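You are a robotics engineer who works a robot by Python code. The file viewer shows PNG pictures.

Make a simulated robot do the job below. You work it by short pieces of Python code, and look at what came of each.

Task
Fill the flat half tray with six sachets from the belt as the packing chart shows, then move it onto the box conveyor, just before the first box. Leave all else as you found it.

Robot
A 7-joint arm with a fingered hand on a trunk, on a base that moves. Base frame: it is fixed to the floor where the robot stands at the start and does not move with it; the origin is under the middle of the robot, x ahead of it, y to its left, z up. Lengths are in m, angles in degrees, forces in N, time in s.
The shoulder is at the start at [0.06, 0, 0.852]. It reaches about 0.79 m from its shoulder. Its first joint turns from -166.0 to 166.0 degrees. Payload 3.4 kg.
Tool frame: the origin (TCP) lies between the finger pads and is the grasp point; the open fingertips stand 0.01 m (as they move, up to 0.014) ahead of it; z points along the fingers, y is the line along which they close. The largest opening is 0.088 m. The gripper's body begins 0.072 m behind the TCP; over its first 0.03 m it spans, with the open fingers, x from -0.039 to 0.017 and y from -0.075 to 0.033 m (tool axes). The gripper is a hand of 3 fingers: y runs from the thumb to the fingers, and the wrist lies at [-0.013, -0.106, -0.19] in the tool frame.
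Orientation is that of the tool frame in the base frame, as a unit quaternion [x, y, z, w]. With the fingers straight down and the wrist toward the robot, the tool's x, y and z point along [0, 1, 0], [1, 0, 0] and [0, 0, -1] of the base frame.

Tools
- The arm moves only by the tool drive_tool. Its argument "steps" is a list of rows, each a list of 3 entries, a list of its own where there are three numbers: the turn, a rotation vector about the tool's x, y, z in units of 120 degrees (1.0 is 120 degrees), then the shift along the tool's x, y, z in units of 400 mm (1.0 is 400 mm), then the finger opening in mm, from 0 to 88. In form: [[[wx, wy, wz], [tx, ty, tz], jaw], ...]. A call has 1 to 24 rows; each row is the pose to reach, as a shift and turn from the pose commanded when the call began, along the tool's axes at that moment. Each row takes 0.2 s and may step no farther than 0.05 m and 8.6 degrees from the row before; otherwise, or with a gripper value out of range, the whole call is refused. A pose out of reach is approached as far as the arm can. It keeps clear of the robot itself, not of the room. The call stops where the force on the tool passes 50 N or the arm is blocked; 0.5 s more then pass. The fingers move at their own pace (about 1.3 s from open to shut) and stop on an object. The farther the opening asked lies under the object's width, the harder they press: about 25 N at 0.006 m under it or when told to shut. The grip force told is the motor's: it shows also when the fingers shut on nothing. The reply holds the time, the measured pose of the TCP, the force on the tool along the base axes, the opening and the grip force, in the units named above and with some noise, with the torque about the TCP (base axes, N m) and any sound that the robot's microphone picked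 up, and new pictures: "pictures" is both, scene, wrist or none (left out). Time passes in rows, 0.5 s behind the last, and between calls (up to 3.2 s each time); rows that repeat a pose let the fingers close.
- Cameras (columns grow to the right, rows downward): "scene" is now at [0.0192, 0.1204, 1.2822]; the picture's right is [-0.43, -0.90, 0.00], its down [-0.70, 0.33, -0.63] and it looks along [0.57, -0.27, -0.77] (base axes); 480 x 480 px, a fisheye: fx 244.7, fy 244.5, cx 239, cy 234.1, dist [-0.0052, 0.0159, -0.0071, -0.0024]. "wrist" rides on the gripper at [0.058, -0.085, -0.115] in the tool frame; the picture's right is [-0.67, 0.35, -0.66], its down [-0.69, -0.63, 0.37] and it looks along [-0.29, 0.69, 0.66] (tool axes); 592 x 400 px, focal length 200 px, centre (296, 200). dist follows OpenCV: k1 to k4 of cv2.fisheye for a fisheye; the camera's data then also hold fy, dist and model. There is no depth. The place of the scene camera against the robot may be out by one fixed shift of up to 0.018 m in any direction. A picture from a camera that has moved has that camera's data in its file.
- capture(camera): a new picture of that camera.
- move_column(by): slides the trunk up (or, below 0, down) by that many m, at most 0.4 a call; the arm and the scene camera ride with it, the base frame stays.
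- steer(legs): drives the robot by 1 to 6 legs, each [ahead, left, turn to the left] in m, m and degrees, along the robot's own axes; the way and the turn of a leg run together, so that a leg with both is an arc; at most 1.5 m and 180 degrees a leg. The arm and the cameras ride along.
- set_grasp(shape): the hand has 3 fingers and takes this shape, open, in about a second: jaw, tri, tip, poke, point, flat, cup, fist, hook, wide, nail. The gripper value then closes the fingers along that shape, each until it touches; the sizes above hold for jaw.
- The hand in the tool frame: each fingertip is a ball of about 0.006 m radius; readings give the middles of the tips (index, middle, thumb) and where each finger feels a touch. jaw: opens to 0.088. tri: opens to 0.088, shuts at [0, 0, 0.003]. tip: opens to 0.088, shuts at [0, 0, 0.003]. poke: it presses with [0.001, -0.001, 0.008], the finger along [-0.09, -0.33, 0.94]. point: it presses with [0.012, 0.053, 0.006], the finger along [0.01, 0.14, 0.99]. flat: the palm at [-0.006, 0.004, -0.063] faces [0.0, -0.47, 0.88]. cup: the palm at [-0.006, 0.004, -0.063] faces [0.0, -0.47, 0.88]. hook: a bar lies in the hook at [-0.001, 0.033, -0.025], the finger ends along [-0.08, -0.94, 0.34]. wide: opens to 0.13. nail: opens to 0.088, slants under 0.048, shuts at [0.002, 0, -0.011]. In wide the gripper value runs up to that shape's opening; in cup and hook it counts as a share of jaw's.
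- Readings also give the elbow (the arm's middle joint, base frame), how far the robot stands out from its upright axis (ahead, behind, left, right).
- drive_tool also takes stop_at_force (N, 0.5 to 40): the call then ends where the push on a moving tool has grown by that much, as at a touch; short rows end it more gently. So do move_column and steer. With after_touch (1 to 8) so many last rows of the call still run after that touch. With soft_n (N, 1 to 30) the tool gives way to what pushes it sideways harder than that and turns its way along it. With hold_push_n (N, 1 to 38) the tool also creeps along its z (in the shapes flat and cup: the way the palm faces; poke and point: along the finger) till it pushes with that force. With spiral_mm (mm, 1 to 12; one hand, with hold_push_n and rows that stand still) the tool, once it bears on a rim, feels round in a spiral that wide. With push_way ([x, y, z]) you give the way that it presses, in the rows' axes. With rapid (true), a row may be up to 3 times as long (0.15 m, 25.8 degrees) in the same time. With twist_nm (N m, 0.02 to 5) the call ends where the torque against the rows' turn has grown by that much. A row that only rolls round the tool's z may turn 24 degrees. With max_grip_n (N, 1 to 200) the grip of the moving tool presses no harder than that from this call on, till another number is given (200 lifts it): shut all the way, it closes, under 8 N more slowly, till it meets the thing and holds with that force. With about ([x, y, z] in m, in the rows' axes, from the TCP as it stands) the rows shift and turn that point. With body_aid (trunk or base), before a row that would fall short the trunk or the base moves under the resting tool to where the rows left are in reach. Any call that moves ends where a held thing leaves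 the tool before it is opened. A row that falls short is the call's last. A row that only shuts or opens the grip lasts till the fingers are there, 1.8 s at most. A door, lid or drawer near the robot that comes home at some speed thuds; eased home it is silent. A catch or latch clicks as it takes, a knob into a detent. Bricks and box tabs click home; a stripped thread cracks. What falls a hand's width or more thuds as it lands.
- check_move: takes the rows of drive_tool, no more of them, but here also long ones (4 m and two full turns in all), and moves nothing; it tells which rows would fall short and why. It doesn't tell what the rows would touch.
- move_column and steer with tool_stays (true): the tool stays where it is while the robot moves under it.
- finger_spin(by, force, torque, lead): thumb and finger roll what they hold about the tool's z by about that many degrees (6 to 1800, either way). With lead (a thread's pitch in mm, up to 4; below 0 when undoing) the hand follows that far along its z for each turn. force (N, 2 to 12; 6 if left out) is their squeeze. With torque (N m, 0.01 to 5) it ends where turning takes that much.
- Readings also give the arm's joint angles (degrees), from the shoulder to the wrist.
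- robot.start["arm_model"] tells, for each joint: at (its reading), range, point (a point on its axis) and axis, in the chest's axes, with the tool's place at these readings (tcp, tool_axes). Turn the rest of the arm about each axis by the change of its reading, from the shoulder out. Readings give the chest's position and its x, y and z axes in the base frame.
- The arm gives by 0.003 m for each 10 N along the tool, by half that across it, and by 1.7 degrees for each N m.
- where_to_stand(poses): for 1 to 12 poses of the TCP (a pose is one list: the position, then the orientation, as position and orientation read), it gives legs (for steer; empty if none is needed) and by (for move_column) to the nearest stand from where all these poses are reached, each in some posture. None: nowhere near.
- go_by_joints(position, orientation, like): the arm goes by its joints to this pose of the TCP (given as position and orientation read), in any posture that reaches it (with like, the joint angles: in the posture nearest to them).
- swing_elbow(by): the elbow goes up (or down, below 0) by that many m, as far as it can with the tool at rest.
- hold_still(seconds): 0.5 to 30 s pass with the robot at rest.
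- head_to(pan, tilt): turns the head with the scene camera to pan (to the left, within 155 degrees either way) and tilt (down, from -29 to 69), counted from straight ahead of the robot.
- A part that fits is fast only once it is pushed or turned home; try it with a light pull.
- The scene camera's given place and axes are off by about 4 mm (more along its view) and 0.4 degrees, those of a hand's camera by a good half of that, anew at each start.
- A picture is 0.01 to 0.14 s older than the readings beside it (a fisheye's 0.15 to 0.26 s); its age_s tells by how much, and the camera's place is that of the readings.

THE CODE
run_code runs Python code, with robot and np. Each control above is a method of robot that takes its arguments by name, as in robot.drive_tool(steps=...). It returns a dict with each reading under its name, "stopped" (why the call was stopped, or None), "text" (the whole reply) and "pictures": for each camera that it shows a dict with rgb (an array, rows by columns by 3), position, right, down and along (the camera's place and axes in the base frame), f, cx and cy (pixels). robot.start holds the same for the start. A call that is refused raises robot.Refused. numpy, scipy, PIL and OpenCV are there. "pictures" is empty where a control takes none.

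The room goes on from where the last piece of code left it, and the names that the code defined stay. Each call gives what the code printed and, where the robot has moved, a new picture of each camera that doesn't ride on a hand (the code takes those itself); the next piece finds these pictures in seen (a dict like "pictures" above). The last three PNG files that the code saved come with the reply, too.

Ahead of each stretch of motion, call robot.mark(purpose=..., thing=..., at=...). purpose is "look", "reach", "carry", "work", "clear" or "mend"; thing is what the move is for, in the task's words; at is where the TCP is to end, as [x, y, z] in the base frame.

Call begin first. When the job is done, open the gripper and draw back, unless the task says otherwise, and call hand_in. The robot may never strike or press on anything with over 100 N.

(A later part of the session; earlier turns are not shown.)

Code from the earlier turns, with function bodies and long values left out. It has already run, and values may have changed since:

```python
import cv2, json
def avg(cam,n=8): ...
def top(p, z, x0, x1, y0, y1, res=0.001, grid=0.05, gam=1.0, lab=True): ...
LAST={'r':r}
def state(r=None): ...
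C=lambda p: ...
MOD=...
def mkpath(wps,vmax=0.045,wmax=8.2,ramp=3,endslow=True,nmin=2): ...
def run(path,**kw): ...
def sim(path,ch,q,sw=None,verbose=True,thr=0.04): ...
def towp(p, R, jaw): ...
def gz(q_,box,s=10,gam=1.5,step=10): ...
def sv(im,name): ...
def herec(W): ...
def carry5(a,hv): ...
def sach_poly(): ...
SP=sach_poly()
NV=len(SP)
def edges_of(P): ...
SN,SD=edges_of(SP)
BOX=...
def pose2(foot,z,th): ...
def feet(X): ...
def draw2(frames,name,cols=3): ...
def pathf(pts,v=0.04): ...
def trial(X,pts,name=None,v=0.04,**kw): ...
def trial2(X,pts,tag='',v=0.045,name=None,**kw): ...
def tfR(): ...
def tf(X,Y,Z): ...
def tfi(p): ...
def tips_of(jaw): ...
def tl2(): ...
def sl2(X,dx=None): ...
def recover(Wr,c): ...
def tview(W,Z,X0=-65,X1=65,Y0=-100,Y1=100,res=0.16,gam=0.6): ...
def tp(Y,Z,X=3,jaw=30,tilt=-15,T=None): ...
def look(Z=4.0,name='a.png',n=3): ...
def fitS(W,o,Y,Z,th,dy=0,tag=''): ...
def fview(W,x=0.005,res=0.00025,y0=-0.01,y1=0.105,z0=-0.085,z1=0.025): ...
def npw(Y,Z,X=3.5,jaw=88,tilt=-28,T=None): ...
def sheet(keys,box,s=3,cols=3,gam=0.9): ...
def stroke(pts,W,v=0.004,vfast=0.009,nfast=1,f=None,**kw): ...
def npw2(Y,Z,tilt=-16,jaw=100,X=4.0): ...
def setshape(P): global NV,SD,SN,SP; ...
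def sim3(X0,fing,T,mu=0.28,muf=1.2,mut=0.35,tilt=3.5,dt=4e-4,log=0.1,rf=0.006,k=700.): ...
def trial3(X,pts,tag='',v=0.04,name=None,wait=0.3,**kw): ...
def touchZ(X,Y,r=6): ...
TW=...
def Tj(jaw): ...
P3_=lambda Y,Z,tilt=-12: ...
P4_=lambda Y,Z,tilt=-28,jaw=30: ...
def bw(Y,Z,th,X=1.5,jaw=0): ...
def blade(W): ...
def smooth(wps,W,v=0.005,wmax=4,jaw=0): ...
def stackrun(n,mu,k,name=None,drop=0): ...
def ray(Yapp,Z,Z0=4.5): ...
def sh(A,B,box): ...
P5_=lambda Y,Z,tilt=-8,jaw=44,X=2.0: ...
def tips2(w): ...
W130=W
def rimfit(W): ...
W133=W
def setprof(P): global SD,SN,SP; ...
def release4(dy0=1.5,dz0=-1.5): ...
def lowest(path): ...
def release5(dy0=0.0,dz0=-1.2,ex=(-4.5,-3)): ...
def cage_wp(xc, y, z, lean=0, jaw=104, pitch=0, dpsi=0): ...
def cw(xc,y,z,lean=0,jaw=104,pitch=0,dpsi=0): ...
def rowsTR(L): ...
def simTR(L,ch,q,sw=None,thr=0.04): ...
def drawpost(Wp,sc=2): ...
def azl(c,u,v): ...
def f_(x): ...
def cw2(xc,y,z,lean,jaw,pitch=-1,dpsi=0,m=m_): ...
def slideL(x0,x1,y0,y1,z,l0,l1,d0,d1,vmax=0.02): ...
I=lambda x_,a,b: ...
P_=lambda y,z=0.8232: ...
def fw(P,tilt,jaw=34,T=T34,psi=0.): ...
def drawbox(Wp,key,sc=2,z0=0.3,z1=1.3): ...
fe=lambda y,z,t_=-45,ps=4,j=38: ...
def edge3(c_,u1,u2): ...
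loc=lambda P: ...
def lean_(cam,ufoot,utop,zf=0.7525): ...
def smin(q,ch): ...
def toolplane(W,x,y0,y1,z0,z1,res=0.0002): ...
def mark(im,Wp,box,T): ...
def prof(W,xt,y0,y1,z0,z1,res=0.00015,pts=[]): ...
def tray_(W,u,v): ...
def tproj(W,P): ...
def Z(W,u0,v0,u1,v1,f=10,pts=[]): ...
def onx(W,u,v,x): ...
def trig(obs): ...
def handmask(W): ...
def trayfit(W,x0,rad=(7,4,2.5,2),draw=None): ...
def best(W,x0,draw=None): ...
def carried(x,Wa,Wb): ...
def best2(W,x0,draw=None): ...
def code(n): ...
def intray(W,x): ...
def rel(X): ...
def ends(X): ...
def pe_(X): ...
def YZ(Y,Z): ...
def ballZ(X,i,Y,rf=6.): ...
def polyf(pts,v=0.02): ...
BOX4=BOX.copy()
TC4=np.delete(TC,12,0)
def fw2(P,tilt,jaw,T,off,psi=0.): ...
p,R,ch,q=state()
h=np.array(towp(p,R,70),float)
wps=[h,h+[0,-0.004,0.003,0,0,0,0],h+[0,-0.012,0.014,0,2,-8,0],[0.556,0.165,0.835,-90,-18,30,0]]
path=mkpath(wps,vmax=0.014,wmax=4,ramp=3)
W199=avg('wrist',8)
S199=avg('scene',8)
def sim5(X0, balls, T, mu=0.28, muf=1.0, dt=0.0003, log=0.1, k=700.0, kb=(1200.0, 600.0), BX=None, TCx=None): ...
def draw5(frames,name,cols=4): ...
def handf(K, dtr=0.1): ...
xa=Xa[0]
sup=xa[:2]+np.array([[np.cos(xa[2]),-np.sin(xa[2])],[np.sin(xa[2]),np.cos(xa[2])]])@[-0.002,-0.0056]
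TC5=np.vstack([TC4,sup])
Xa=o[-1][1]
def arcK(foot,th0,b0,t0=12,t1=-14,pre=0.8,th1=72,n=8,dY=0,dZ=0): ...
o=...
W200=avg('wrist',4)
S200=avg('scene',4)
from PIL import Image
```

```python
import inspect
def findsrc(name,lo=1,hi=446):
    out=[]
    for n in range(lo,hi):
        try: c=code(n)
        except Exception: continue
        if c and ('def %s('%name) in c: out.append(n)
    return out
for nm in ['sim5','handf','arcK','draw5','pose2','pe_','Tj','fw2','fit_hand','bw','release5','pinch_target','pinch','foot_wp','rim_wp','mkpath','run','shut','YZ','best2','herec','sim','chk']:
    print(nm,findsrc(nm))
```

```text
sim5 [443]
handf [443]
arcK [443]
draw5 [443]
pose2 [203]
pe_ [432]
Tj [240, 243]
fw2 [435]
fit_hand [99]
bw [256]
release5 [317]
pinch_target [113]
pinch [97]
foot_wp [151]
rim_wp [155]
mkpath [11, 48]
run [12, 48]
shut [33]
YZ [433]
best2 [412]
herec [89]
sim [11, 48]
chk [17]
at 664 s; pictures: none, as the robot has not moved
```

```python
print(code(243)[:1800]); print(SP*1000); print(MOD); print(BOX4*1000, TC4*1000)
for j in (0,10,15,20,30,44,60,70): print(j,np.round(np.array(Tj(j))*1000,1).tolist())
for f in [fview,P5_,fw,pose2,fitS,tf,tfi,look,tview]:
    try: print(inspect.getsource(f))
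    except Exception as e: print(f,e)
```

```text
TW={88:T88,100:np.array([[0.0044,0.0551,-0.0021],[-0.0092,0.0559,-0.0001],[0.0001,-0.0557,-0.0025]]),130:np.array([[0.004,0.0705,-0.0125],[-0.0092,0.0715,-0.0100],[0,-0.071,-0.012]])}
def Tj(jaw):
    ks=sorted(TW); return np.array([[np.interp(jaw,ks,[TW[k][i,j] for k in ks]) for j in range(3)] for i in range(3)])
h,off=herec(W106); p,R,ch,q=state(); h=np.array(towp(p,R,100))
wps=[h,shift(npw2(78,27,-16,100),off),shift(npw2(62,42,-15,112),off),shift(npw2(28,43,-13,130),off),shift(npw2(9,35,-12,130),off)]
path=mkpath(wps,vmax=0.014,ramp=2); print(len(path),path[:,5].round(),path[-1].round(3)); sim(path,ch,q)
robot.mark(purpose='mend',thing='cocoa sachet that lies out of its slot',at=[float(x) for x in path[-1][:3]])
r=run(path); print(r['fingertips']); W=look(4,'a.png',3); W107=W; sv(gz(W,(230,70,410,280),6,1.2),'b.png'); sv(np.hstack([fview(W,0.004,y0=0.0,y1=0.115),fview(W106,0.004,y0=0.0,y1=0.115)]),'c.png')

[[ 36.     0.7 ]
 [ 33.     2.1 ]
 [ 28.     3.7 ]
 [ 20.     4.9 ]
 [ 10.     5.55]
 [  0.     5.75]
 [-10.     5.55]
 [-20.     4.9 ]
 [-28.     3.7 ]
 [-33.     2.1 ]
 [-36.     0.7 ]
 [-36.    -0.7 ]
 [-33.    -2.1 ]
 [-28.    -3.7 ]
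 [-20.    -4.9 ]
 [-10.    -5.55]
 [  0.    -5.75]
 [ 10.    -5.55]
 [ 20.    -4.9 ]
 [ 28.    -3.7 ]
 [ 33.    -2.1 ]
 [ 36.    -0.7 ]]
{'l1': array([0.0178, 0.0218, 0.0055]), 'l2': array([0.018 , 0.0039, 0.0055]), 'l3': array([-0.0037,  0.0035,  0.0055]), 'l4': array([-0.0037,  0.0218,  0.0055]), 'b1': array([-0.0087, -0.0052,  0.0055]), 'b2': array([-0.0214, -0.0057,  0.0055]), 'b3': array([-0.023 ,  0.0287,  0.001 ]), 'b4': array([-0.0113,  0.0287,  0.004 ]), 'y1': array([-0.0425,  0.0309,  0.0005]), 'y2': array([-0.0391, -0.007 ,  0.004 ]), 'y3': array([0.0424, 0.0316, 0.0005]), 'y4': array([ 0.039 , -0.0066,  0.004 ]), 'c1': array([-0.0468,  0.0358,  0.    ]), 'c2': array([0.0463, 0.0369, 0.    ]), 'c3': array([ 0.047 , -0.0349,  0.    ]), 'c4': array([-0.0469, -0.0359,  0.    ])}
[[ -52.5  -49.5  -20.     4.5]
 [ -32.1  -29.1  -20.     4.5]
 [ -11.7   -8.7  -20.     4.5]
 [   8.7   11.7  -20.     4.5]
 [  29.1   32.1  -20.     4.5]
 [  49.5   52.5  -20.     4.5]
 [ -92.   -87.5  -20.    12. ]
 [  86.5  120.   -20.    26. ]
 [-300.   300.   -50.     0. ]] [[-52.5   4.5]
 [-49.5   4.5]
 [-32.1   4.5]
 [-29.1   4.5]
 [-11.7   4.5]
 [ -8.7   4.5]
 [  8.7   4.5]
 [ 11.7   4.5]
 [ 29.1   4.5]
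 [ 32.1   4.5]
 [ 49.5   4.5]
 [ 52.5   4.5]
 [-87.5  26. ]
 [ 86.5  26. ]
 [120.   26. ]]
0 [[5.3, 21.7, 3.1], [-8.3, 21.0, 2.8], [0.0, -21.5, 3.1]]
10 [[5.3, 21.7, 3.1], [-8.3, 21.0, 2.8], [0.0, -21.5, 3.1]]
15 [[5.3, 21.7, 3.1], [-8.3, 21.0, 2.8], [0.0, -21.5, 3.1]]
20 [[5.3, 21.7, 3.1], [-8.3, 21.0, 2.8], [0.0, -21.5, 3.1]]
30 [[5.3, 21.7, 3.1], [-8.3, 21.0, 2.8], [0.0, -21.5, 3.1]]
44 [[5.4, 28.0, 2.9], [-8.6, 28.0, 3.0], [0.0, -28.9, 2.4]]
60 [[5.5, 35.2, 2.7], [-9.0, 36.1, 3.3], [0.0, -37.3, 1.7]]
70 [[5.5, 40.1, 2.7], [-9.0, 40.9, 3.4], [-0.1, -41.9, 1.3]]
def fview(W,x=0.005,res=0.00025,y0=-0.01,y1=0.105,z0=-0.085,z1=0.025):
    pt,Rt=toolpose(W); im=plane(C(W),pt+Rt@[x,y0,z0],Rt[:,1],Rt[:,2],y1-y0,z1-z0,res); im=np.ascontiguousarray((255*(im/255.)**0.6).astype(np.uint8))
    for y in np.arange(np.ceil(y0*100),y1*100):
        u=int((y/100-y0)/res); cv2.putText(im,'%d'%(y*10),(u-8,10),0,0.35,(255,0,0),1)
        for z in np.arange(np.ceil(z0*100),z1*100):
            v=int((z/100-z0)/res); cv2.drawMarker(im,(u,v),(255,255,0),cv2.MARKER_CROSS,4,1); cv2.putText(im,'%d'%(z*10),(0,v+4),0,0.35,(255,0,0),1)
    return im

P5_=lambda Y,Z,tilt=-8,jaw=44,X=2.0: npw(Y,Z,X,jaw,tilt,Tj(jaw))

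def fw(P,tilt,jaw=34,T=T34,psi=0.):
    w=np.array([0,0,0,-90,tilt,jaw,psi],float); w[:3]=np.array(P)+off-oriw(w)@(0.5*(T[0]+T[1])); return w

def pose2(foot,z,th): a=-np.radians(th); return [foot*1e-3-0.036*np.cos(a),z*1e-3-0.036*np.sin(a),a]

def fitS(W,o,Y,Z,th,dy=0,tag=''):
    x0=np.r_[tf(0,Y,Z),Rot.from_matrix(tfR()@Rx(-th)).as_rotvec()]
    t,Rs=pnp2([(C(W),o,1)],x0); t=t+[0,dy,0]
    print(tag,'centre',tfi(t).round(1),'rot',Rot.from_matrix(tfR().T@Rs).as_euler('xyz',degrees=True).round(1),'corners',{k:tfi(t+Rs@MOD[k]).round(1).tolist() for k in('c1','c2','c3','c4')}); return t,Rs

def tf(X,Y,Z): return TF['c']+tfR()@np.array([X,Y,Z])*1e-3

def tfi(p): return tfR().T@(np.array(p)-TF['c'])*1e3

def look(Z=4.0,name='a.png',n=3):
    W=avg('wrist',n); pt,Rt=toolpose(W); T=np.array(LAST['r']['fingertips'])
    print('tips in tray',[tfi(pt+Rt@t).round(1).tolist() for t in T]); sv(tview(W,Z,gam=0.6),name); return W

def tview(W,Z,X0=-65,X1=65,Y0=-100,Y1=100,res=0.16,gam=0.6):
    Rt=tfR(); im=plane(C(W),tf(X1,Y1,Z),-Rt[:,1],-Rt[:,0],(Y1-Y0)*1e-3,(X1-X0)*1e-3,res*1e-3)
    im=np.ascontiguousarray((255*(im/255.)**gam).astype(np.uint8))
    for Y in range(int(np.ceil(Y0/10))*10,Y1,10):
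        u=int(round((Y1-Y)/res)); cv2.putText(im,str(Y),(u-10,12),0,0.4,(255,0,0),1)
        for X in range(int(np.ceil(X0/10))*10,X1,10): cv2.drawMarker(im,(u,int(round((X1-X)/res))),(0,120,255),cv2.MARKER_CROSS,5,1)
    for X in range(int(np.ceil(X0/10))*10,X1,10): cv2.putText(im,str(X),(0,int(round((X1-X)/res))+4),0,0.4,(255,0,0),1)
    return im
at 664 s; pictures: none, as the robot has not moved
```

```python
print(LAST['r']['fingertips'], LAST['r'].keys())
a=np.hstack([fview(W200,0.005,y0=-0.0,y1=0.10),fview(W130,0.005,y0=0.0,y1=0.10),fview(W133,0.005,y0=-0.01,y1=0.09)])
sv(a,'a.png')
sv(gz(W200,(250,140,400,300),7,1.0),'b.png')
```

```text
[[0.0051, 0.0221, 0.0032], [-0.0091, 0.0218, 0.0029], [0.0003, -0.0215, 0.0019]] dict_keys(['stopped', 'text', 'time_s', 'position', 'orientation', 'ft_force', 'ft_torque', 'gripper_width', 'grasp_force', 'shape', 'fingertips', 'joint angles', 'elbow', "joints allow a turn about the tool's z of", 'trunk travel left (down, up)', 'robot x, y, heading', 'stands out', 'chest position', 'chest axes', 'head pan, tilt', 'pictures'])
at 664 s; pictures: a.png, b.png
```

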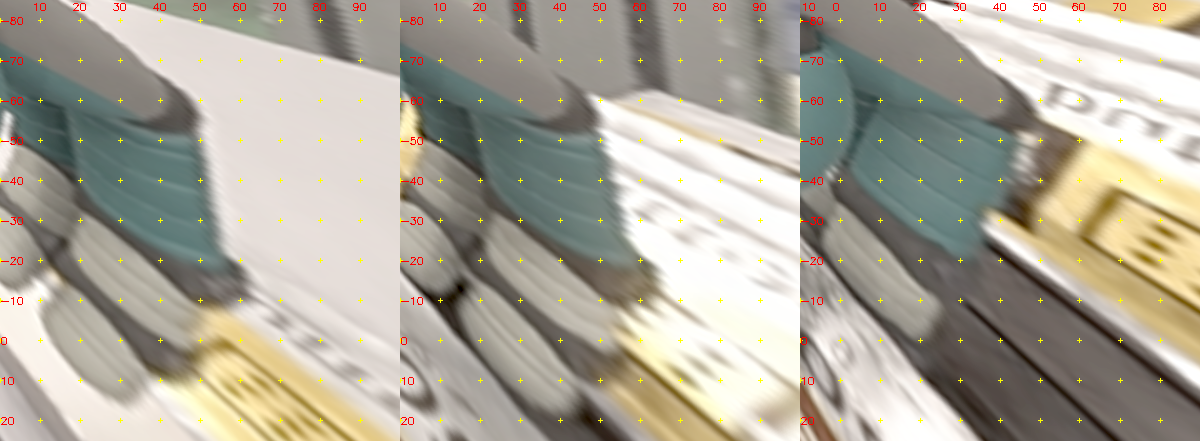

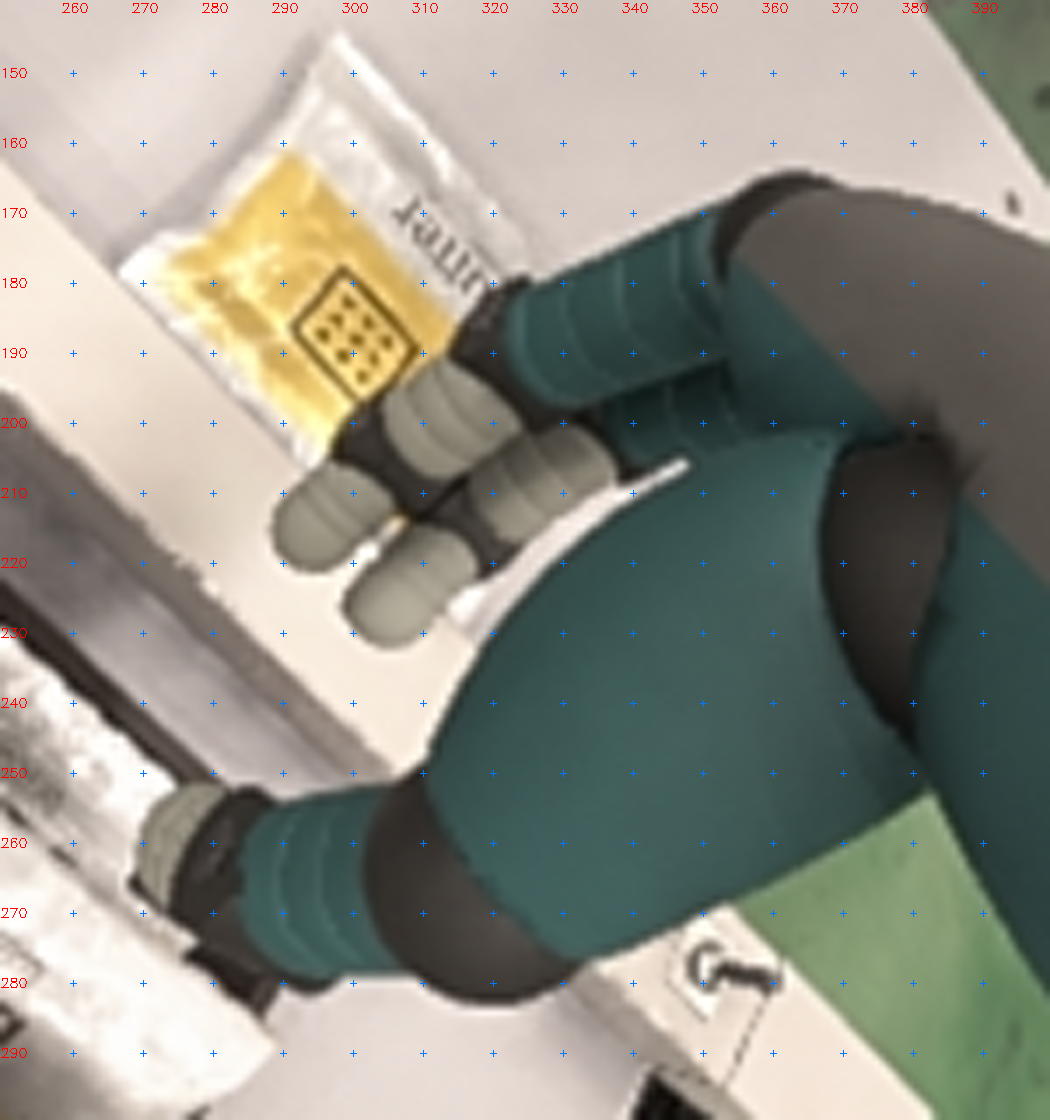

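```python
import time,os
print(os.cpu_count(),pe_(Xa))
def arc2(foot,th0,b0,t0=22,t1=-14,pre=(1.5,0.6),th1=74,j0=34,j1=16,n=8,dY=0,dZ=0,curl=0.35,Lend=54):
    K=[]; foot=np.array(foot,float)
    def LW(th,L,w):
        a=np.radians(th); return foot+np.array([-np.cos(a),np.sin(a)])*L-np.array([np.sin(a),np.cos(a)])*w+[dY,dZ]
    def P(th,beta,pr): b=np.radians(beta); return LW(th,71.6+(6.7-pr)*np.cos(b),(6.7-pr)*np.sin(b))
    K.append([*P(th0+2,b0,-5),t0,j0]); K.append([*P(th0,b0,-1),t0,j0]); K.append([*P(th0,b0,pre[0]),t0,j0])
    for i in range(1,n+1):
        s=i/n; th=th0+(th1-th0)*s; tl=t0+(t1-t0)*s; j=j0+(j1-j0)*s
        be=min(85,b0+th-th0+t0-tl+curl*(j0-j)); K.append([*P(th,be,pre[0]+(pre[1]-pre[0])*s),tl,j])
    for L,w in ((72,6.7),(68,8.2),(63,9.7),(58,10.5),(Lend,11)): K.append([*LW(th1,L,w),t1,j1])
    return np.array(K)
def handf2(K,dtr=0.1,curl=0.35):
    K=np.array(K,float); ts=np.arange(len(K))*dtr
    def f(t):
        Y,Z_,tl,j=[np.interp(t,ts,K[:,i]) for i in range(4)]; a=np.radians(-tl); d=j+13; c_=np.radians(curl*j)
        return [(*YZ(Y,Z_),a-c_),(*YZ(Y+d*np.cos(a),Z_+d*np.sin(a)),a+c_)]
    return f,ts[-1]
t0_=time.time()
for muf,dY,dZ in ((1.0,0,0),(1.5,0,0),(1.0,1.2,-1)):
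    K=arc2((136,2.6),44.5,-8,dY=dY,dZ=dZ); f,T=handf2(K); o=sim5(Xa,f,T+0.25,muf=muf,TCx=TC5)
    print(muf,dY,dZ,'Fmax',round(max(np.linalg.norm(a[3]) for a in o),2),pe_(o[-1][1]),round(time.time()-t0_))
    if dY==0 and muf==1: draw5(o,'a.png'); print(np.round(K,1))
    if muf==1.5: draw5(o,'b.png')
```

```text
2 [((95.7, 2.3), (51.9, 59.5)), ((116.1, 2.3), (66.6, 54.6)), ((136.6, 2.4), (83.1, 50.6))]
1.0 0 0 Fmax 0.0 [((95.7, 2.3), (51.9, 59.5)), ((116.1, 2.3), (66.6, 54.6)), ((136.6, 2.4), (83.1, 50.6))] 11
[[ 79.9  64.1  22.   34. ]
 [ 80.2  58.9  22.   34. ]
 [ 81.8  56.9  22.   34. ]
 [ 84.7  59.9  17.5  31.8]
 [ 87.8  62.6  13.   29.5]
 [ 91.1  65.    8.5  27.2]
 [ 94.6  67.1   4.   25. ]
 [ 98.2  68.9  -0.5  22.8]
 [102.1  70.4  -5.   20.5]
 [106.1  71.6  -9.5  18.2]
 [110.3  72.5 -14.   16. ]
 [109.7  70.  -14.   16. ]
 [109.4  65.7 -14.   16. ]
 [109.3  60.5 -14.   16. ]
 [109.9  55.5 -14.   16. ]
 [110.5  51.5 -14.   16. ]]
1.5 0 0 Fmax 0.0 [((95.7, 2.3), (51.9, 59.5)), ((116.1, 2.3), (66.6, 54.6)), ((136.6, 2.4), (83.1, 50.6))] 20
1.0 1.2 -1 Fmax 2.46 [((95.7, 2.3), (52.0, 59.5)), ((116.1, 2.3), (66.7, 54.7)), ((131.0, 1.9), (119.5, 73.0))] 28
at 664 s; pictures: a.png, b.png
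```

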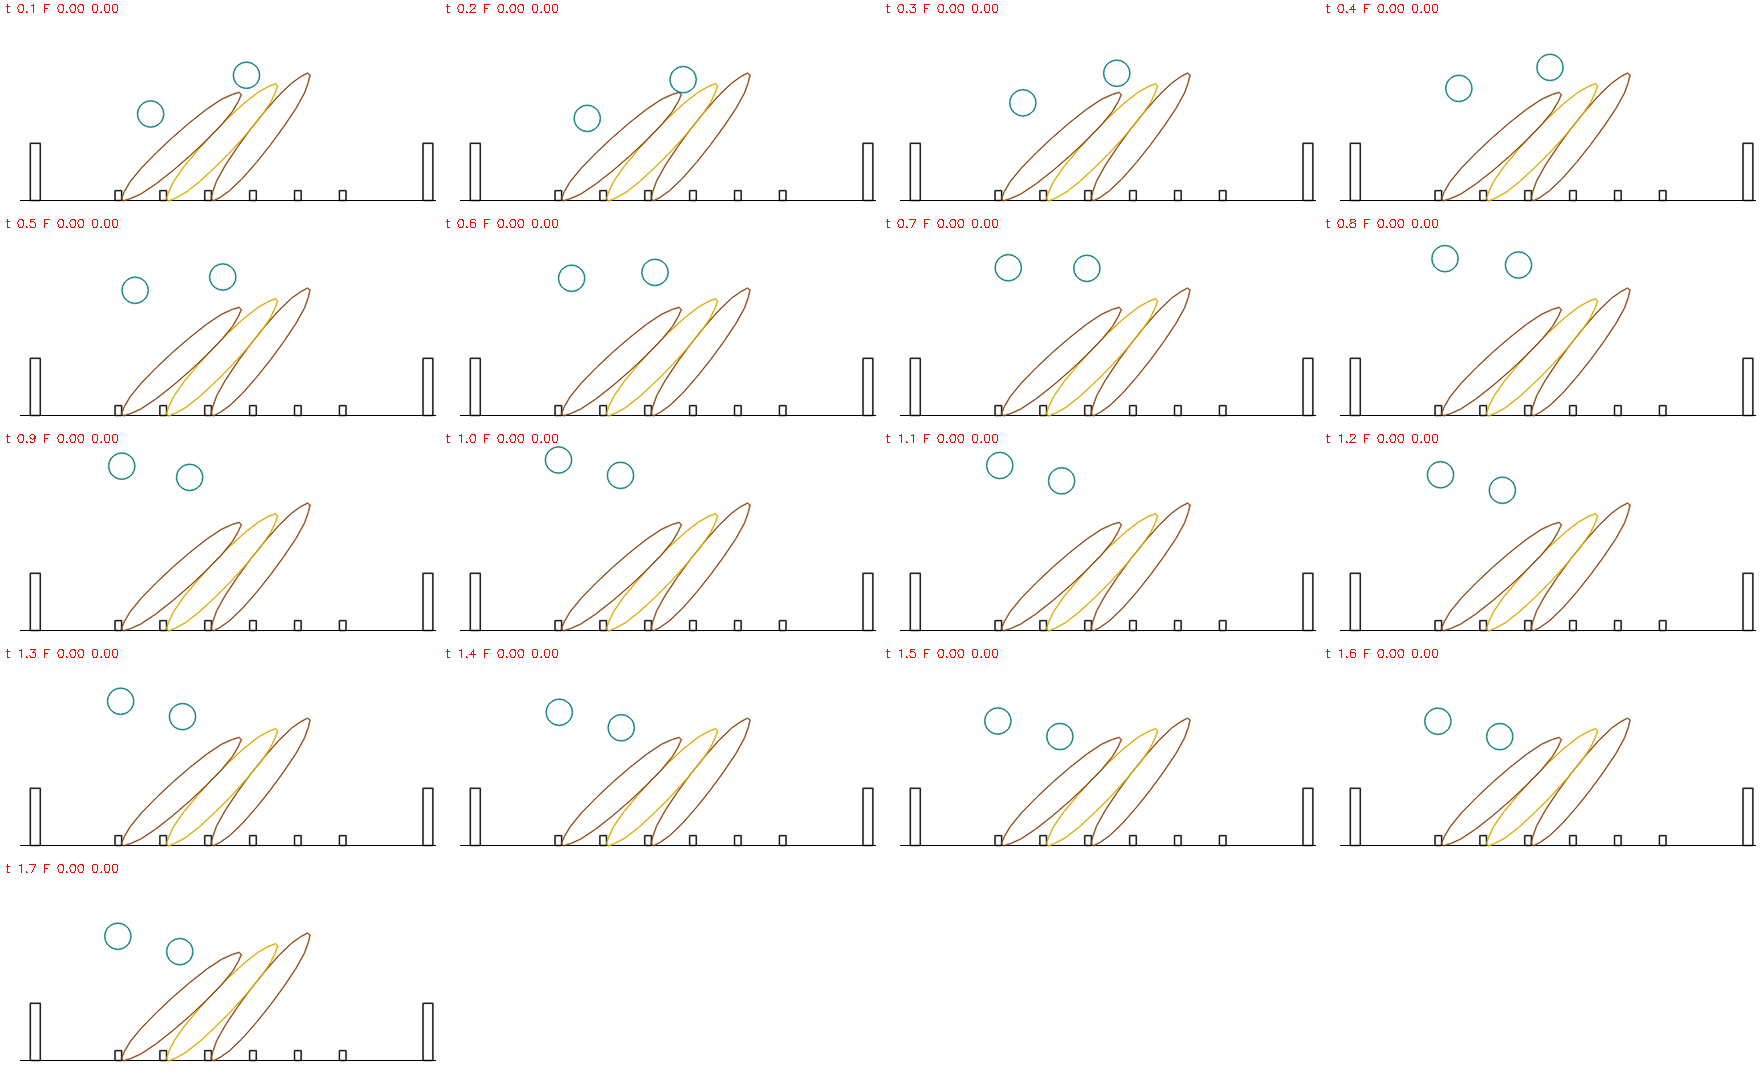

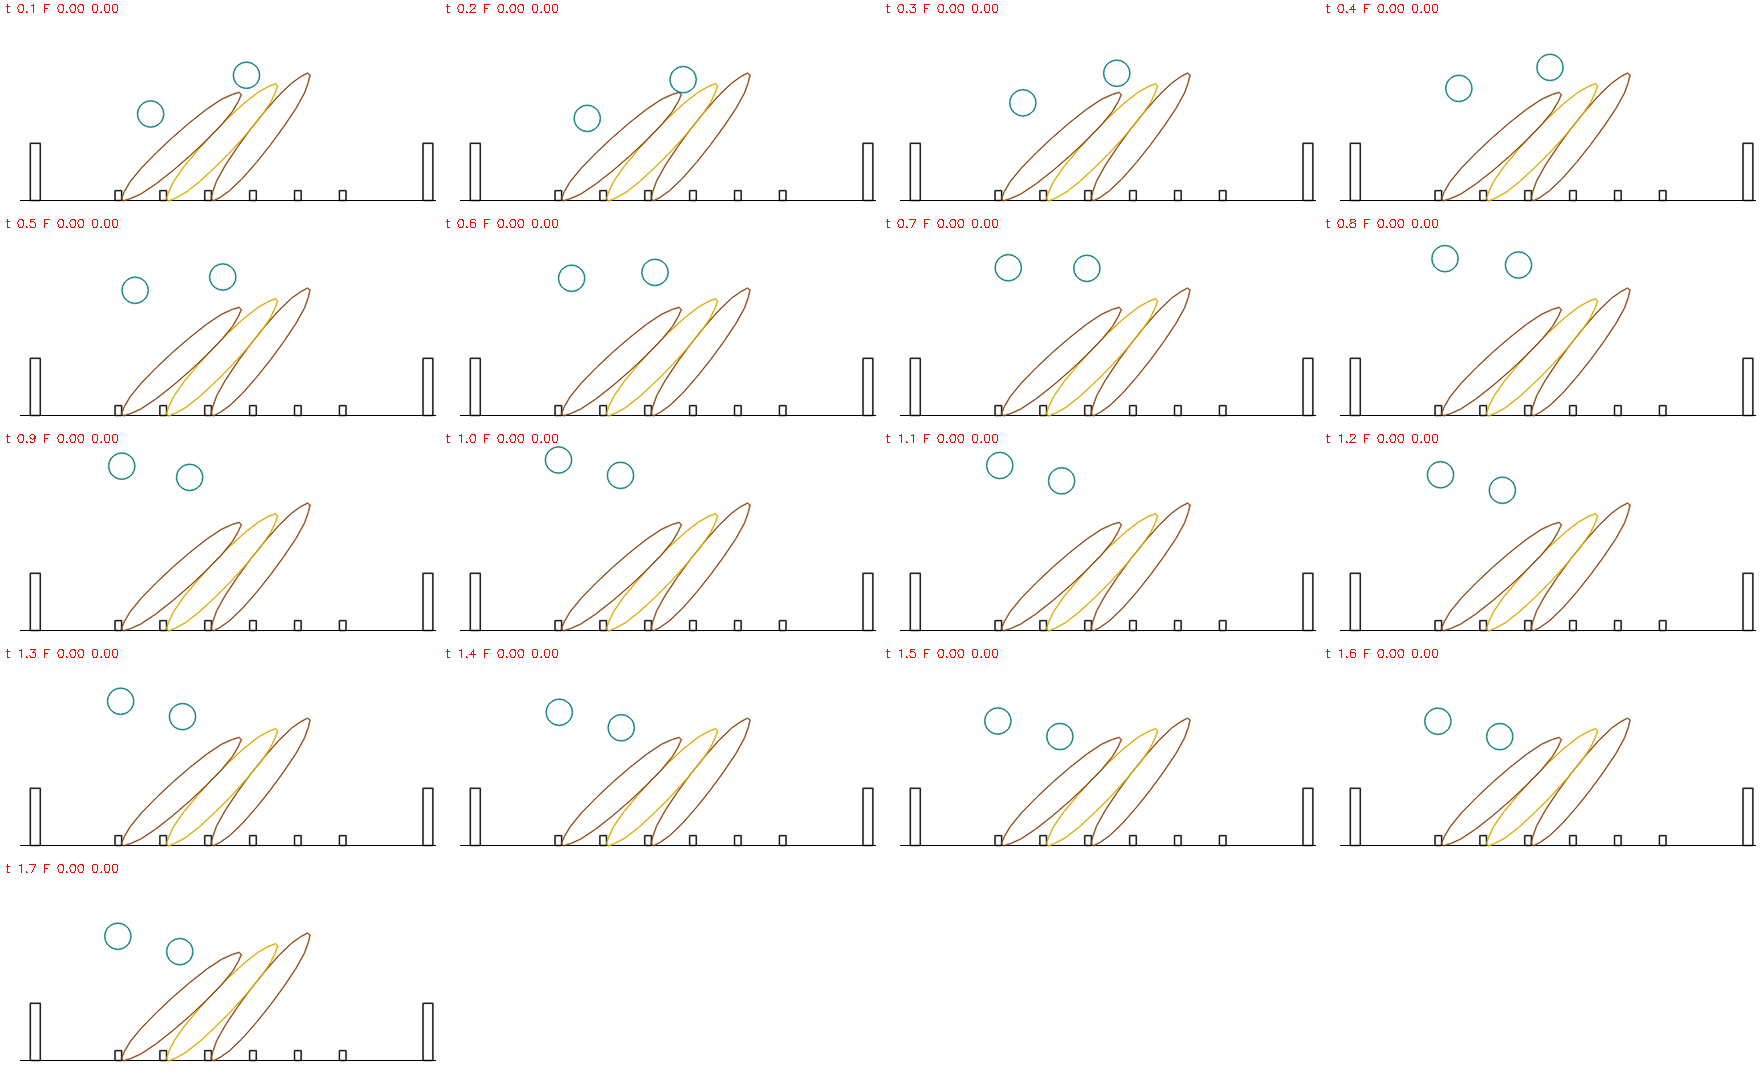

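```python
def polyof(x):
    Rm=np.array([[np.cos(x[2]),-np.sin(x[2])],[np.sin(x[2]),np.cos(x[2])]]); return SP@Rm.T+x[:2], SN@Rm.T
def simB(x0,balls,T,offs,mufs,stat=None,mu=0.28,dt=4e-4,log=0.1,k=700.,kb=(1200.,600.),BX=None,TCx=None):
    BX=BOX4 if BX is None else BX; TCx=TC4 if TCx is None else TCx
    offs=np.array(offs,float)*1e-3; n=len(offs); mufs=np.array(mufs,float); X=np.tile(np.array(x0,float),(n,1)); V=np.zeros_like(X); m=0.012; I=m*0.072**2/14; c=2.0; g=np.array([0,-9.81]); out=[]; rf=0.006
    if stat is not None: PS,NS=polyof(stat); TCx=np.vstack([TCx,PS[:11]]); DS=SD+NS@stat[:2]
    B0=np.array(balls(0),float); nb=len(B0); s1=np.zeros((n,NV,len(BX))); s2=np.zeros((n,len(TCx))); s3=np.zeros((n,NV)); s4=np.zeros((nb,n))
    def law(d,vn,vt,s,mu_,k=k):
        act=d>0; fn=np.where(act,np.maximum(k*d-c*vn,0),0); s=np.where(act,s+vt*dt,0)
        s=np.clip(s,-mu_*fn/k,mu_*fn/k); ft=np.clip(-k*s-c*vt*act,-mu_*fn,mu_*fn); return fn,ft,s
    cr=lambda a,b:a[...,0]*b[...,1]-a[...,1]*b[...,0]; pe=lambda a:np.stack([-a[...,1],a[...,0]],-1)
    BN=np.array([[-1,0],[1,0],[0,1.]]); nl=int(round(log/dt)); ar=np.arange(n); Fm=np.zeros(n)
    for it in range(int(T/dt)):
        ca,sa=np.cos(X[:,2]),np.sin(X[:,2]); Rm=np.stack([np.c_[ca,-sa],np.c_[sa,ca]],1)
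        rv=SP@Rm.transpose(0,2,1); P=rv+X[:,None,:2]; PV=V[:,None,:2]+V[:,None,2:]*pe(rv); Nw=SN@Rm.transpose(0,2,1)
        F=np.tile(m*g,(n,1)); Tq=np.zeros(n)
        D=np.stack([P[:,:,None,0]-BX[:,0],BX[:,1]-P[:,:,None,0],BX[:,3]-P[:,:,None,1]],-1); j=D.argmin(-1); d=D.min(-1); nn=BN[j]; tt=pe(nn)
        fn,ft,s1=law(d,(PV[:,:,None]*nn).sum(-1),(PV[:,:,None]*tt).sum(-1),s1,mu); f=(fn[...,None]*nn+ft[...,None]*tt).sum(2); F+=f.sum(1); Tq+=cr(rv,f).sum(1)
        r2=TCx[None]-X[:,None,:2]; D=SD-r2@Nw.transpose(0,2,1); j=D.argmin(-1); d=D.min(-1); nn=-np.take_along_axis(Nw,j[...,None],1); tt=pe(nn); v=V[:,None,:2]+V[:,None,2:]*pe(r2)
        fn,ft,s2=law(d,(v*nn).sum(-1),(v*tt).sum(-1),s2,mu); f=fn[...,None]*nn+ft[...,None]*tt; F+=f.sum(1); Tq+=cr(r2,f).sum(1)
        if stat is not None:
            D=DS-P@NS.T; j=D.argmin(-1); d=D.min(-1); nn=NS[j]; tt=pe(nn); fn,ft,s3=law(d,(PV*nn).sum(-1),(PV*tt).sum(-1),s3,mu); f=fn[...,None]*nn+ft[...,None]*tt; F+=f.sum(1); Tq+=cr(rv,f).sum(1)
        B=np.array(balls(it*dt),float); BV=(B-B0)/dt; B0=B; E=np.roll(P,-1,1)-P
        for b in range(nb):
            fp=B[b,:2]+offs; t_=np.clip(((fp[:,None]-P)*E).sum(-1)/(E*E).sum(-1),0,1); Q=P+t_[...,None]*E; dd=np.linalg.norm(Q-fp[:,None],axis=-1); j=dd.argmin(1); Qc=Q[ar,j]; dm=dd.min(1)
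            nn=(Qc-fp)/dm[:,None]; tt=pe(nn); r4=Qc-X[:,:2]; v=V[:,:2]+V[:,2:]*pe(r4)-BV[b,:2]-BV[b,2]*pe(Qc-fp)
            fn,ft,s4[b]=law(rf-dm,(v*nn).sum(-1),(v*tt).sum(-1),s4[b],mufs,kb[b]); f=fn[:,None]*nn+ft[:,None]*tt; F+=f; Tq+=cr(r4,f); Fm=np.maximum(Fm,np.linalg.norm(f,axis=1))
        V[:,:2]+=F/m*dt; V[:,2]+=Tq/I*dt; X+=V*dt
        if (it+1)%nl==0: out.append((it*dt,X.copy(),B.copy(),Fm.copy()))
    return out
def verdict(o,offs):
    t,X,B,Fm=o[-1]; res=[]
    for x,of in zip(X,np.array(offs)*1e-3):
        ax=np.array([np.cos(x[2]),np.sin(x[2])]); nu=np.array([-ax[1],ax[0]]); a=B[0,:2]+of-x[:2]; b=B[1,:2]+of-x[:2]
        if a@nu<0 and b@nu>0 and abs(a@ax)<0.03: res.append('ok')
        elif a@nu>0 and b@nu>0: res.append('miss')
        else: res.append('OVER')
    return res
def sweep(x0,K,th0,stat=None,mus=(0.8,1.1,1.6),ds=(-1.5,-0.75,0,0.75,1.5,2.5),ns=(-2,-1,0,1),show=True,dtr=0.1,**kw):
    a=np.radians(th0); ax=np.array([np.cos(a),-np.sin(a)]); nu=np.array([np.sin(a),np.cos(a)])
    G=[(m_,n_,d_) for m_ in mus for n_ in ns for d_ in ds]; offs=[d_*ax+n_*nu for m_,n_,d_ in G]; f,T=handf2(K,dtr)
    o=simB(x0,f,T+0.2,offs,[g_[0] for g_ in G],stat,**kw); v=verdict(o,offs); Fm=o[-1][3]
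    if show:
        print('cols: deeper along the sachet',ds)
        for i in range(0,len(G),len(ds)): print('mu',G[i][0],'up %+d'%G[i][1],' '.join('%4s/%.1f'%(v[i+j],Fm[i+j]) for j in range(len(ds))))
    return o,G,offs,v
def drawB(o,i,offs,name,stat=None,step=1):
    draw5([(t,np.array([X[i]]+([stat] if stat is not None else [])),np.c_[B[:,:2]+np.array(offs[i])*1e-3,B[:,2]],(Fm[i],0)) for t,X,B,Fm in o[::step]],name)
t0_=time.time()
K=arc2((136.6,2.4),42,-14); print(K[:4].round(1))
o,G,offs,v=sweep(Xa[2],K,42,Xa[1]); print(round(time.time()-t0_))
drawB(o,G.index((1.1,0,0)),offs,'a.png',Xa[1])
```

```text
[[78.9 62.1 22.  34. ]
 [79.1 56.7 22.  34. ]
 [80.5 54.6 22.  34. ]
 [83.5 58.  17.5 31.8]]
cols: deeper along the sachet (-1.5, -0.75, 0, 0.75, 1.5, 2.5)
mu 0.8 up -2 miss/0.0   ok/0.4   ok/0.8   ok/1.2   ok/1.8   ok/2.6
mu 0.8 up -1 miss/0.0   ok/0.4   ok/0.8   ok/1.2   ok/1.8   ok/2.6
mu 0.8 up +0 miss/0.0   ok/0.4   ok/0.8   ok/1.2   ok/1.7   ok/2.7
mu 0.8 up +1 miss/0.0 miss/0.3   ok/0.7   ok/1.2   ok/1.7 miss/2.1
mu 1.1 up -2 miss/0.0   ok/0.4   ok/0.8   ok/1.2   ok/1.8   ok/2.6
mu 1.1 up -1 miss/0.0   ok/0.4   ok/0.8   ok/1.2   ok/1.8   ok/2.6
mu 1.1 up +0 miss/0.0   ok/0.4   ok/0.8   ok/1.2   ok/1.8   ok/2.7
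mu 1.1 up +1 miss/0.0   ok/1.0   ok/0.7   ok/1.2   ok/1.8   ok/2.6
mu 1.6 up -2 miss/0.0   ok/0.4   ok/0.8   ok/1.2   ok/1.8   ok/2.6
mu 1.6 up -1 miss/0.0   ok/0.4   ok/0.8   ok/1.2   ok/1.8   ok/2.6
mu 1.6 up +0 miss/0.0   ok/0.4   ok/0.9   ok/1.2   ok/1.8   ok/2.7
mu 1.6 up +1 miss/0.0   ok/1.8   ok/2.3   ok/2.5   ok/2.7   ok/3.4
32
at 664 s; pictures: a.png
```

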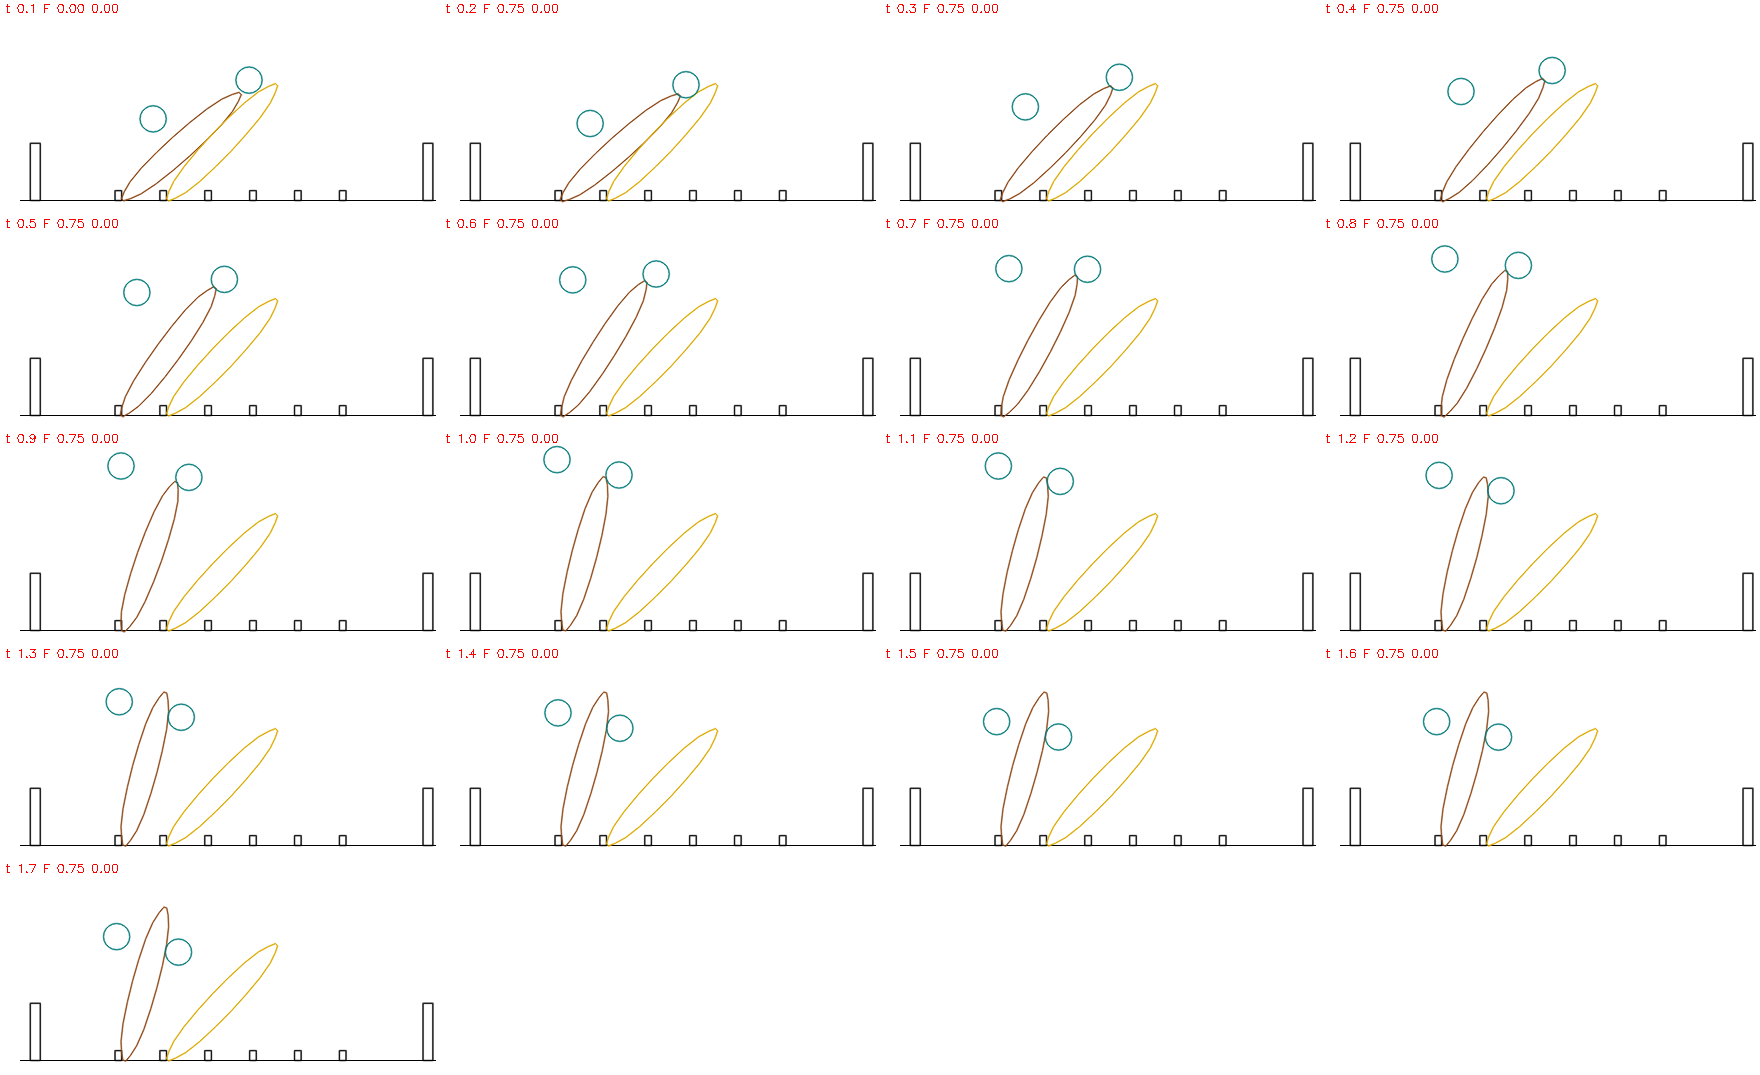

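```python
TW[0]=np.array([[0.005,0.0065,0.003],[-0.009,0.0063,0.003],[0,-0.007,0.003]])
for kw in (dict(t0=14,t1=-18,j0=20,j1=20,th1=76),dict(t0=19,t1=-16,j0=26,j1=26,th1=74)):
    K=arc2((136.6,2.4),42,-14,**kw); print(kw)
    o,G,offs,v=sweep(Xa[2],K,42,Xa[1],mus=(0.8,1.2,1.8),ns=(-1,0,1,2))
```

```text
{'t0': 14, 't1': -18, 'j0': 20, 'j1': 20, 'th1': 76}
cols: deeper along the sachet (-1.5, -0.75, 0, 0.75, 1.5, 2.5)
mu 0.8 up -1 miss/0.0   ok/0.4   ok/0.8   ok/1.2   ok/1.8   ok/2.6
mu 0.8 up +0 miss/0.0   ok/0.4   ok/0.8   ok/1.2 OVER/1.7 OVER/2.6
mu 0.8 up +1 miss/0.0 miss/0.3   ok/0.6   ok/1.1   ok/1.9 miss/2.1
mu 0.8 up +2 miss/0.0 miss/0.1 OVER/2.6   ok/2.8   ok/3.1 miss/1.7
mu 1.2 up -1 miss/0.0   ok/0.4   ok/0.8   ok/1.2   ok/1.8   ok/2.6
mu 1.2 up +0 miss/0.0   ok/0.4   ok/1.1   ok/1.5   ok/2.2 OVER/3.1
mu 1.2 up +1 miss/0.0 miss/0.3   ok/2.5   ok/2.7 OVER/3.0   ok/3.7
mu 1.2 up +2 miss/0.0 miss/0.1   ok/3.4   ok/3.6   ok/3.8   ok/4.1
mu 1.8 up -1 miss/0.0   ok/0.5   ok/1.1   ok/1.7   ok/2.4   ok/4.2
mu 1.8 up +0 miss/0.0   ok/1.2   ok/2.5   ok/2.7   ok/3.2   ok/3.9
mu 1.8 up +1 miss/0.0 miss/0.3   ok/3.4   ok/3.6   ok/3.8   ok/4.3
mu 1.8 up +2 miss/0.0 miss/0.1   ok/4.1   ok/4.2   ok/4.3   ok/4.6
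{'t0': 19, 't1': -16, 'j0': 26, 'j1': 26, 'th1': 74}
cols: deeper along the sachet (-1.5, -0.75, 0, 0.75, 1.5, 2.5)
mu 0.8 up -1 miss/0.0   ok/0.4   ok/0.8   ok/1.2   ok/1.8   ok/2.6
mu 0.8 up +0 miss/0.0   ok/0.4   ok/0.8   ok/1.2   ok/1.7 OVER/2.6
mu 0.8 up +1 miss/0.0 miss/0.3   ok/0.6   ok/1.1   ok/1.6 miss/2.1
mu 0.8 up +2 miss/0.0 miss/0.1 OVER/2.5 OVER/2.7 OVER/3.0 miss/1.7
mu 1.2 up -1 miss/0.0   ok/0.4   ok/0.8   ok/1.2   ok/1.8   ok/2.6
mu 1.2 up +0 miss/0.0   ok/0.4   ok/1.0   ok/1.2   ok/2.0 OVER/3.0
mu 1.2 up +1 miss/0.0 miss/0.3   ok/2.4   ok/2.6 OVER/2.9 OVER/3.6
mu 1.2 up +2 miss/0.0 miss/0.1   ok/3.7 OVER/3.5   ok/3.7   ok/4.0
mu 1.8 up -1 miss/0.0   ok/0.5   ok/1.0   ok/1.6   ok/2.3   ok/4.0
mu 1.8 up +0 miss/0.0   ok/1.3   ok/2.4   ok/2.6   ok/3.1   ok/3.8
mu 1.8 up +1 miss/0.0 miss/0.3   ok/3.3   ok/3.5   ok/3.7   ok/4.2
mu 1.8 up +2 miss/0.0 miss/0.1   ok/4.0   ok/4.2   ok/4.3   ok/4.5
at 664 s; pictures: none, as the robot has not moved
```

```python
def arc3(foot,th0,b0,t0=23,t1=-17,pre=(1.7,1.2,0.3,0.2),th1=74,j0=34,j1=16,n=9,nc=4,curl=0.35,Lend=54,foot1=(-1.0,0),app=True):
    K=[]; foot=np.array(foot,float)
    def LW(th,L,w,s=1):
        a=np.radians(th); return foot+s*np.array(foot1)+np.array([-np.cos(a),np.sin(a)])*L-np.array([np.sin(a),np.cos(a)])*w
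    def P(th,beta,pr,s=0): b=np.radians(beta); return LW(th,71.6+(6.7-pr)*np.cos(b),(6.7-pr)*np.sin(b),s)
    if app: K.append([*P(th0+2,b0,-4),t0,j0])
    K.append([*P(th0,b0,-0.7),t0,j0]); K.append([*P(th0,b0,pre[0]),t0,j0])
    for i in range(1,n+1):
        s=i/n; th=th0+(th1-th0)*s; tl=t0+(t1-t0)*s; j=j0+(j1-j0)*max(0,i-(n-nc))/nc
        be=min(85,b0+th-th0+t0-tl+curl*(j0-j)); K.append([*P(th,be,np.interp(s,np.linspace(0,1,len(pre)),pre),s*s),tl,j])
    for L,w in ((72,6.7),(68,8.2),(63,9.7),(58,10.5),(Lend,11)): K.append([*LW(th1,L,w),t1,j1])
    return np.array(K)
LEAD=[0.]
def handf2(K,dtr=0.1,curl=0.35):
    K=np.array(K,float); ts=np.arange(len(K))*dtr
    def f(t):
        Y,Z_,tl,j=[np.interp(t,ts,K[:,i]) for i in range(4)]; a=np.radians(-tl); j2=np.interp(t+LEAD[0]*dtr,ts,K[:,3]); e=(j-j2)/2; d=j2+13+e; c_=np.radians(curl*j2)
        return [(*YZ(Y+e*np.cos(a),Z_+e*np.sin(a)),a-c_),(*YZ(Y+d*np.cos(a),Z_+d*np.sin(a)),a+c_)]
    return f,ts[-1]
for ld in (0,1.5):
    LEAD[0]=ld; K=arc3((136.6,2.4),42,-14); print('lead',ld)
    o,G,offs,v=sweep(Xa[2],K,42,Xa[1],mus=(0.8,1.2,1.8),ns=(-1,0,1,2))
print(K.round(1))
```

```text
lead 0
cols: deeper along the sachet (-1.5, -0.75, 0, 0.75, 1.5, 2.5)
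mu 0.8 up -1 miss/0.1   ok/0.5   ok/0.9   ok/1.3   ok/2.0   ok/2.6
mu 0.8 up +0 miss/0.1 miss/0.5   ok/0.9   ok/1.3   ok/1.8   ok/2.6
mu 0.8 up +1 miss/0.0 miss/0.4   ok/0.7   ok/1.1   ok/1.6 miss/2.2
mu 0.8 up +2 miss/0.0 miss/0.2   ok/0.6   ok/1.0   ok/1.5 miss/1.8
mu 1.2 up -1 miss/0.1   ok/0.5   ok/0.9   ok/1.3   ok/2.0   ok/2.6
mu 1.2 up +0 miss/0.1 miss/0.5   ok/0.9   ok/1.3   ok/1.8   ok/2.6
mu 1.2 up +1 miss/0.0 miss/0.4   ok/0.8   ok/1.1   ok/1.7   ok/2.8
mu 1.2 up +2 miss/0.0 miss/0.2   ok/2.2   ok/2.4   ok/2.6   ok/3.3
mu 1.8 up -1 miss/0.1   ok/1.8   ok/0.9   ok/1.3   ok/2.0   ok/3.8
mu 1.8 up +0 miss/0.1 miss/0.5   ok/1.0   ok/1.5   ok/2.2   ok/3.1
mu 1.8 up +1 miss/0.0 miss/0.4   ok/2.2   ok/2.4   ok/2.9   ok/3.6
mu 1.8 up +2 miss/0.0 miss/0.2   ok/3.1   ok/3.3   ok/3.5   ok/4.0
lead 1.5
cols: deeper along the sachet (-1.5, -0.75, 0, 0.75, 1.5, 2.5)
mu 0.8 up -1 miss/0.1   ok/0.6   ok/1.1   ok/1.7   ok/2.5   ok/2.9
mu 0.8 up +0 miss/0.1   ok/0.7   ok/1.2   ok/1.7   ok/2.4   ok/3.1
mu 0.8 up +1 miss/0.0 miss/0.4   ok/1.2   ok/1.7   ok/2.2 miss/2.2
mu 0.8 up +2 miss/0.0 miss/0.2   ok/1.0   ok/1.5   ok/2.0 miss/1.8
mu 1.2 up -1 miss/0.1   ok/0.6   ok/1.1   ok/1.7   ok/2.5   ok/2.9
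mu 1.2 up +0 miss/0.1   ok/0.7   ok/1.2   ok/1.7   ok/2.4   ok/3.1
mu 1.2 up +1 miss/0.0 miss/0.4   ok/1.2   ok/1.7   ok/2.2   ok/3.0
mu 1.2 up +2 miss/0.0 miss/0.2   ok/2.2   ok/2.5   ok/2.8   ok/3.5
mu 1.8 up -1 miss/0.1   ok/0.7   ok/1.1   ok/1.7   ok/2.5   ok/4.0
mu 1.8 up +0 miss/0.1   ok/1.3   ok/1.2   ok/1.7   ok/2.4   ok/3.2
mu 1.8 up +1 miss/0.0 miss/0.4   ok/2.2   ok/2.4   ok/2.9   ok/3.7
mu 1.8 up +2 miss/0.0 miss/0.2   ok/3.2   ok/3.4   ok/3.6   ok/4.2
[[ 79.4  61.2  23.   34. ]
 [ 79.3  56.4  23.   34. ]
 [ 80.6  54.5  23.   34. ]
 [ 83.2  57.6  18.6  34. ]
 [ 86.1  60.4  14.1  34. ]
 [ 89.   63.1   9.7  34. ]
 [ 92.   65.5   5.2  34. ]
 [ 95.2  67.7   0.8  34. ]
 [ 98.4  69.4  -3.7  29.5]
 [101.9  70.6  -8.1  25. ]
 [105.6  71.6 -12.6  20.5]
 [109.5  72.3 -17.   16. ]
 [109.3  69.8 -17.   16. ]
 [109.   65.5 -17.   16. ]
 [108.9  60.3 -17.   16. ]
 [109.5  55.3 -17.   16. ]
 [110.1  51.3 -17.   16. ]]
at 664 s; pictures: none, as the robot has not moved
```

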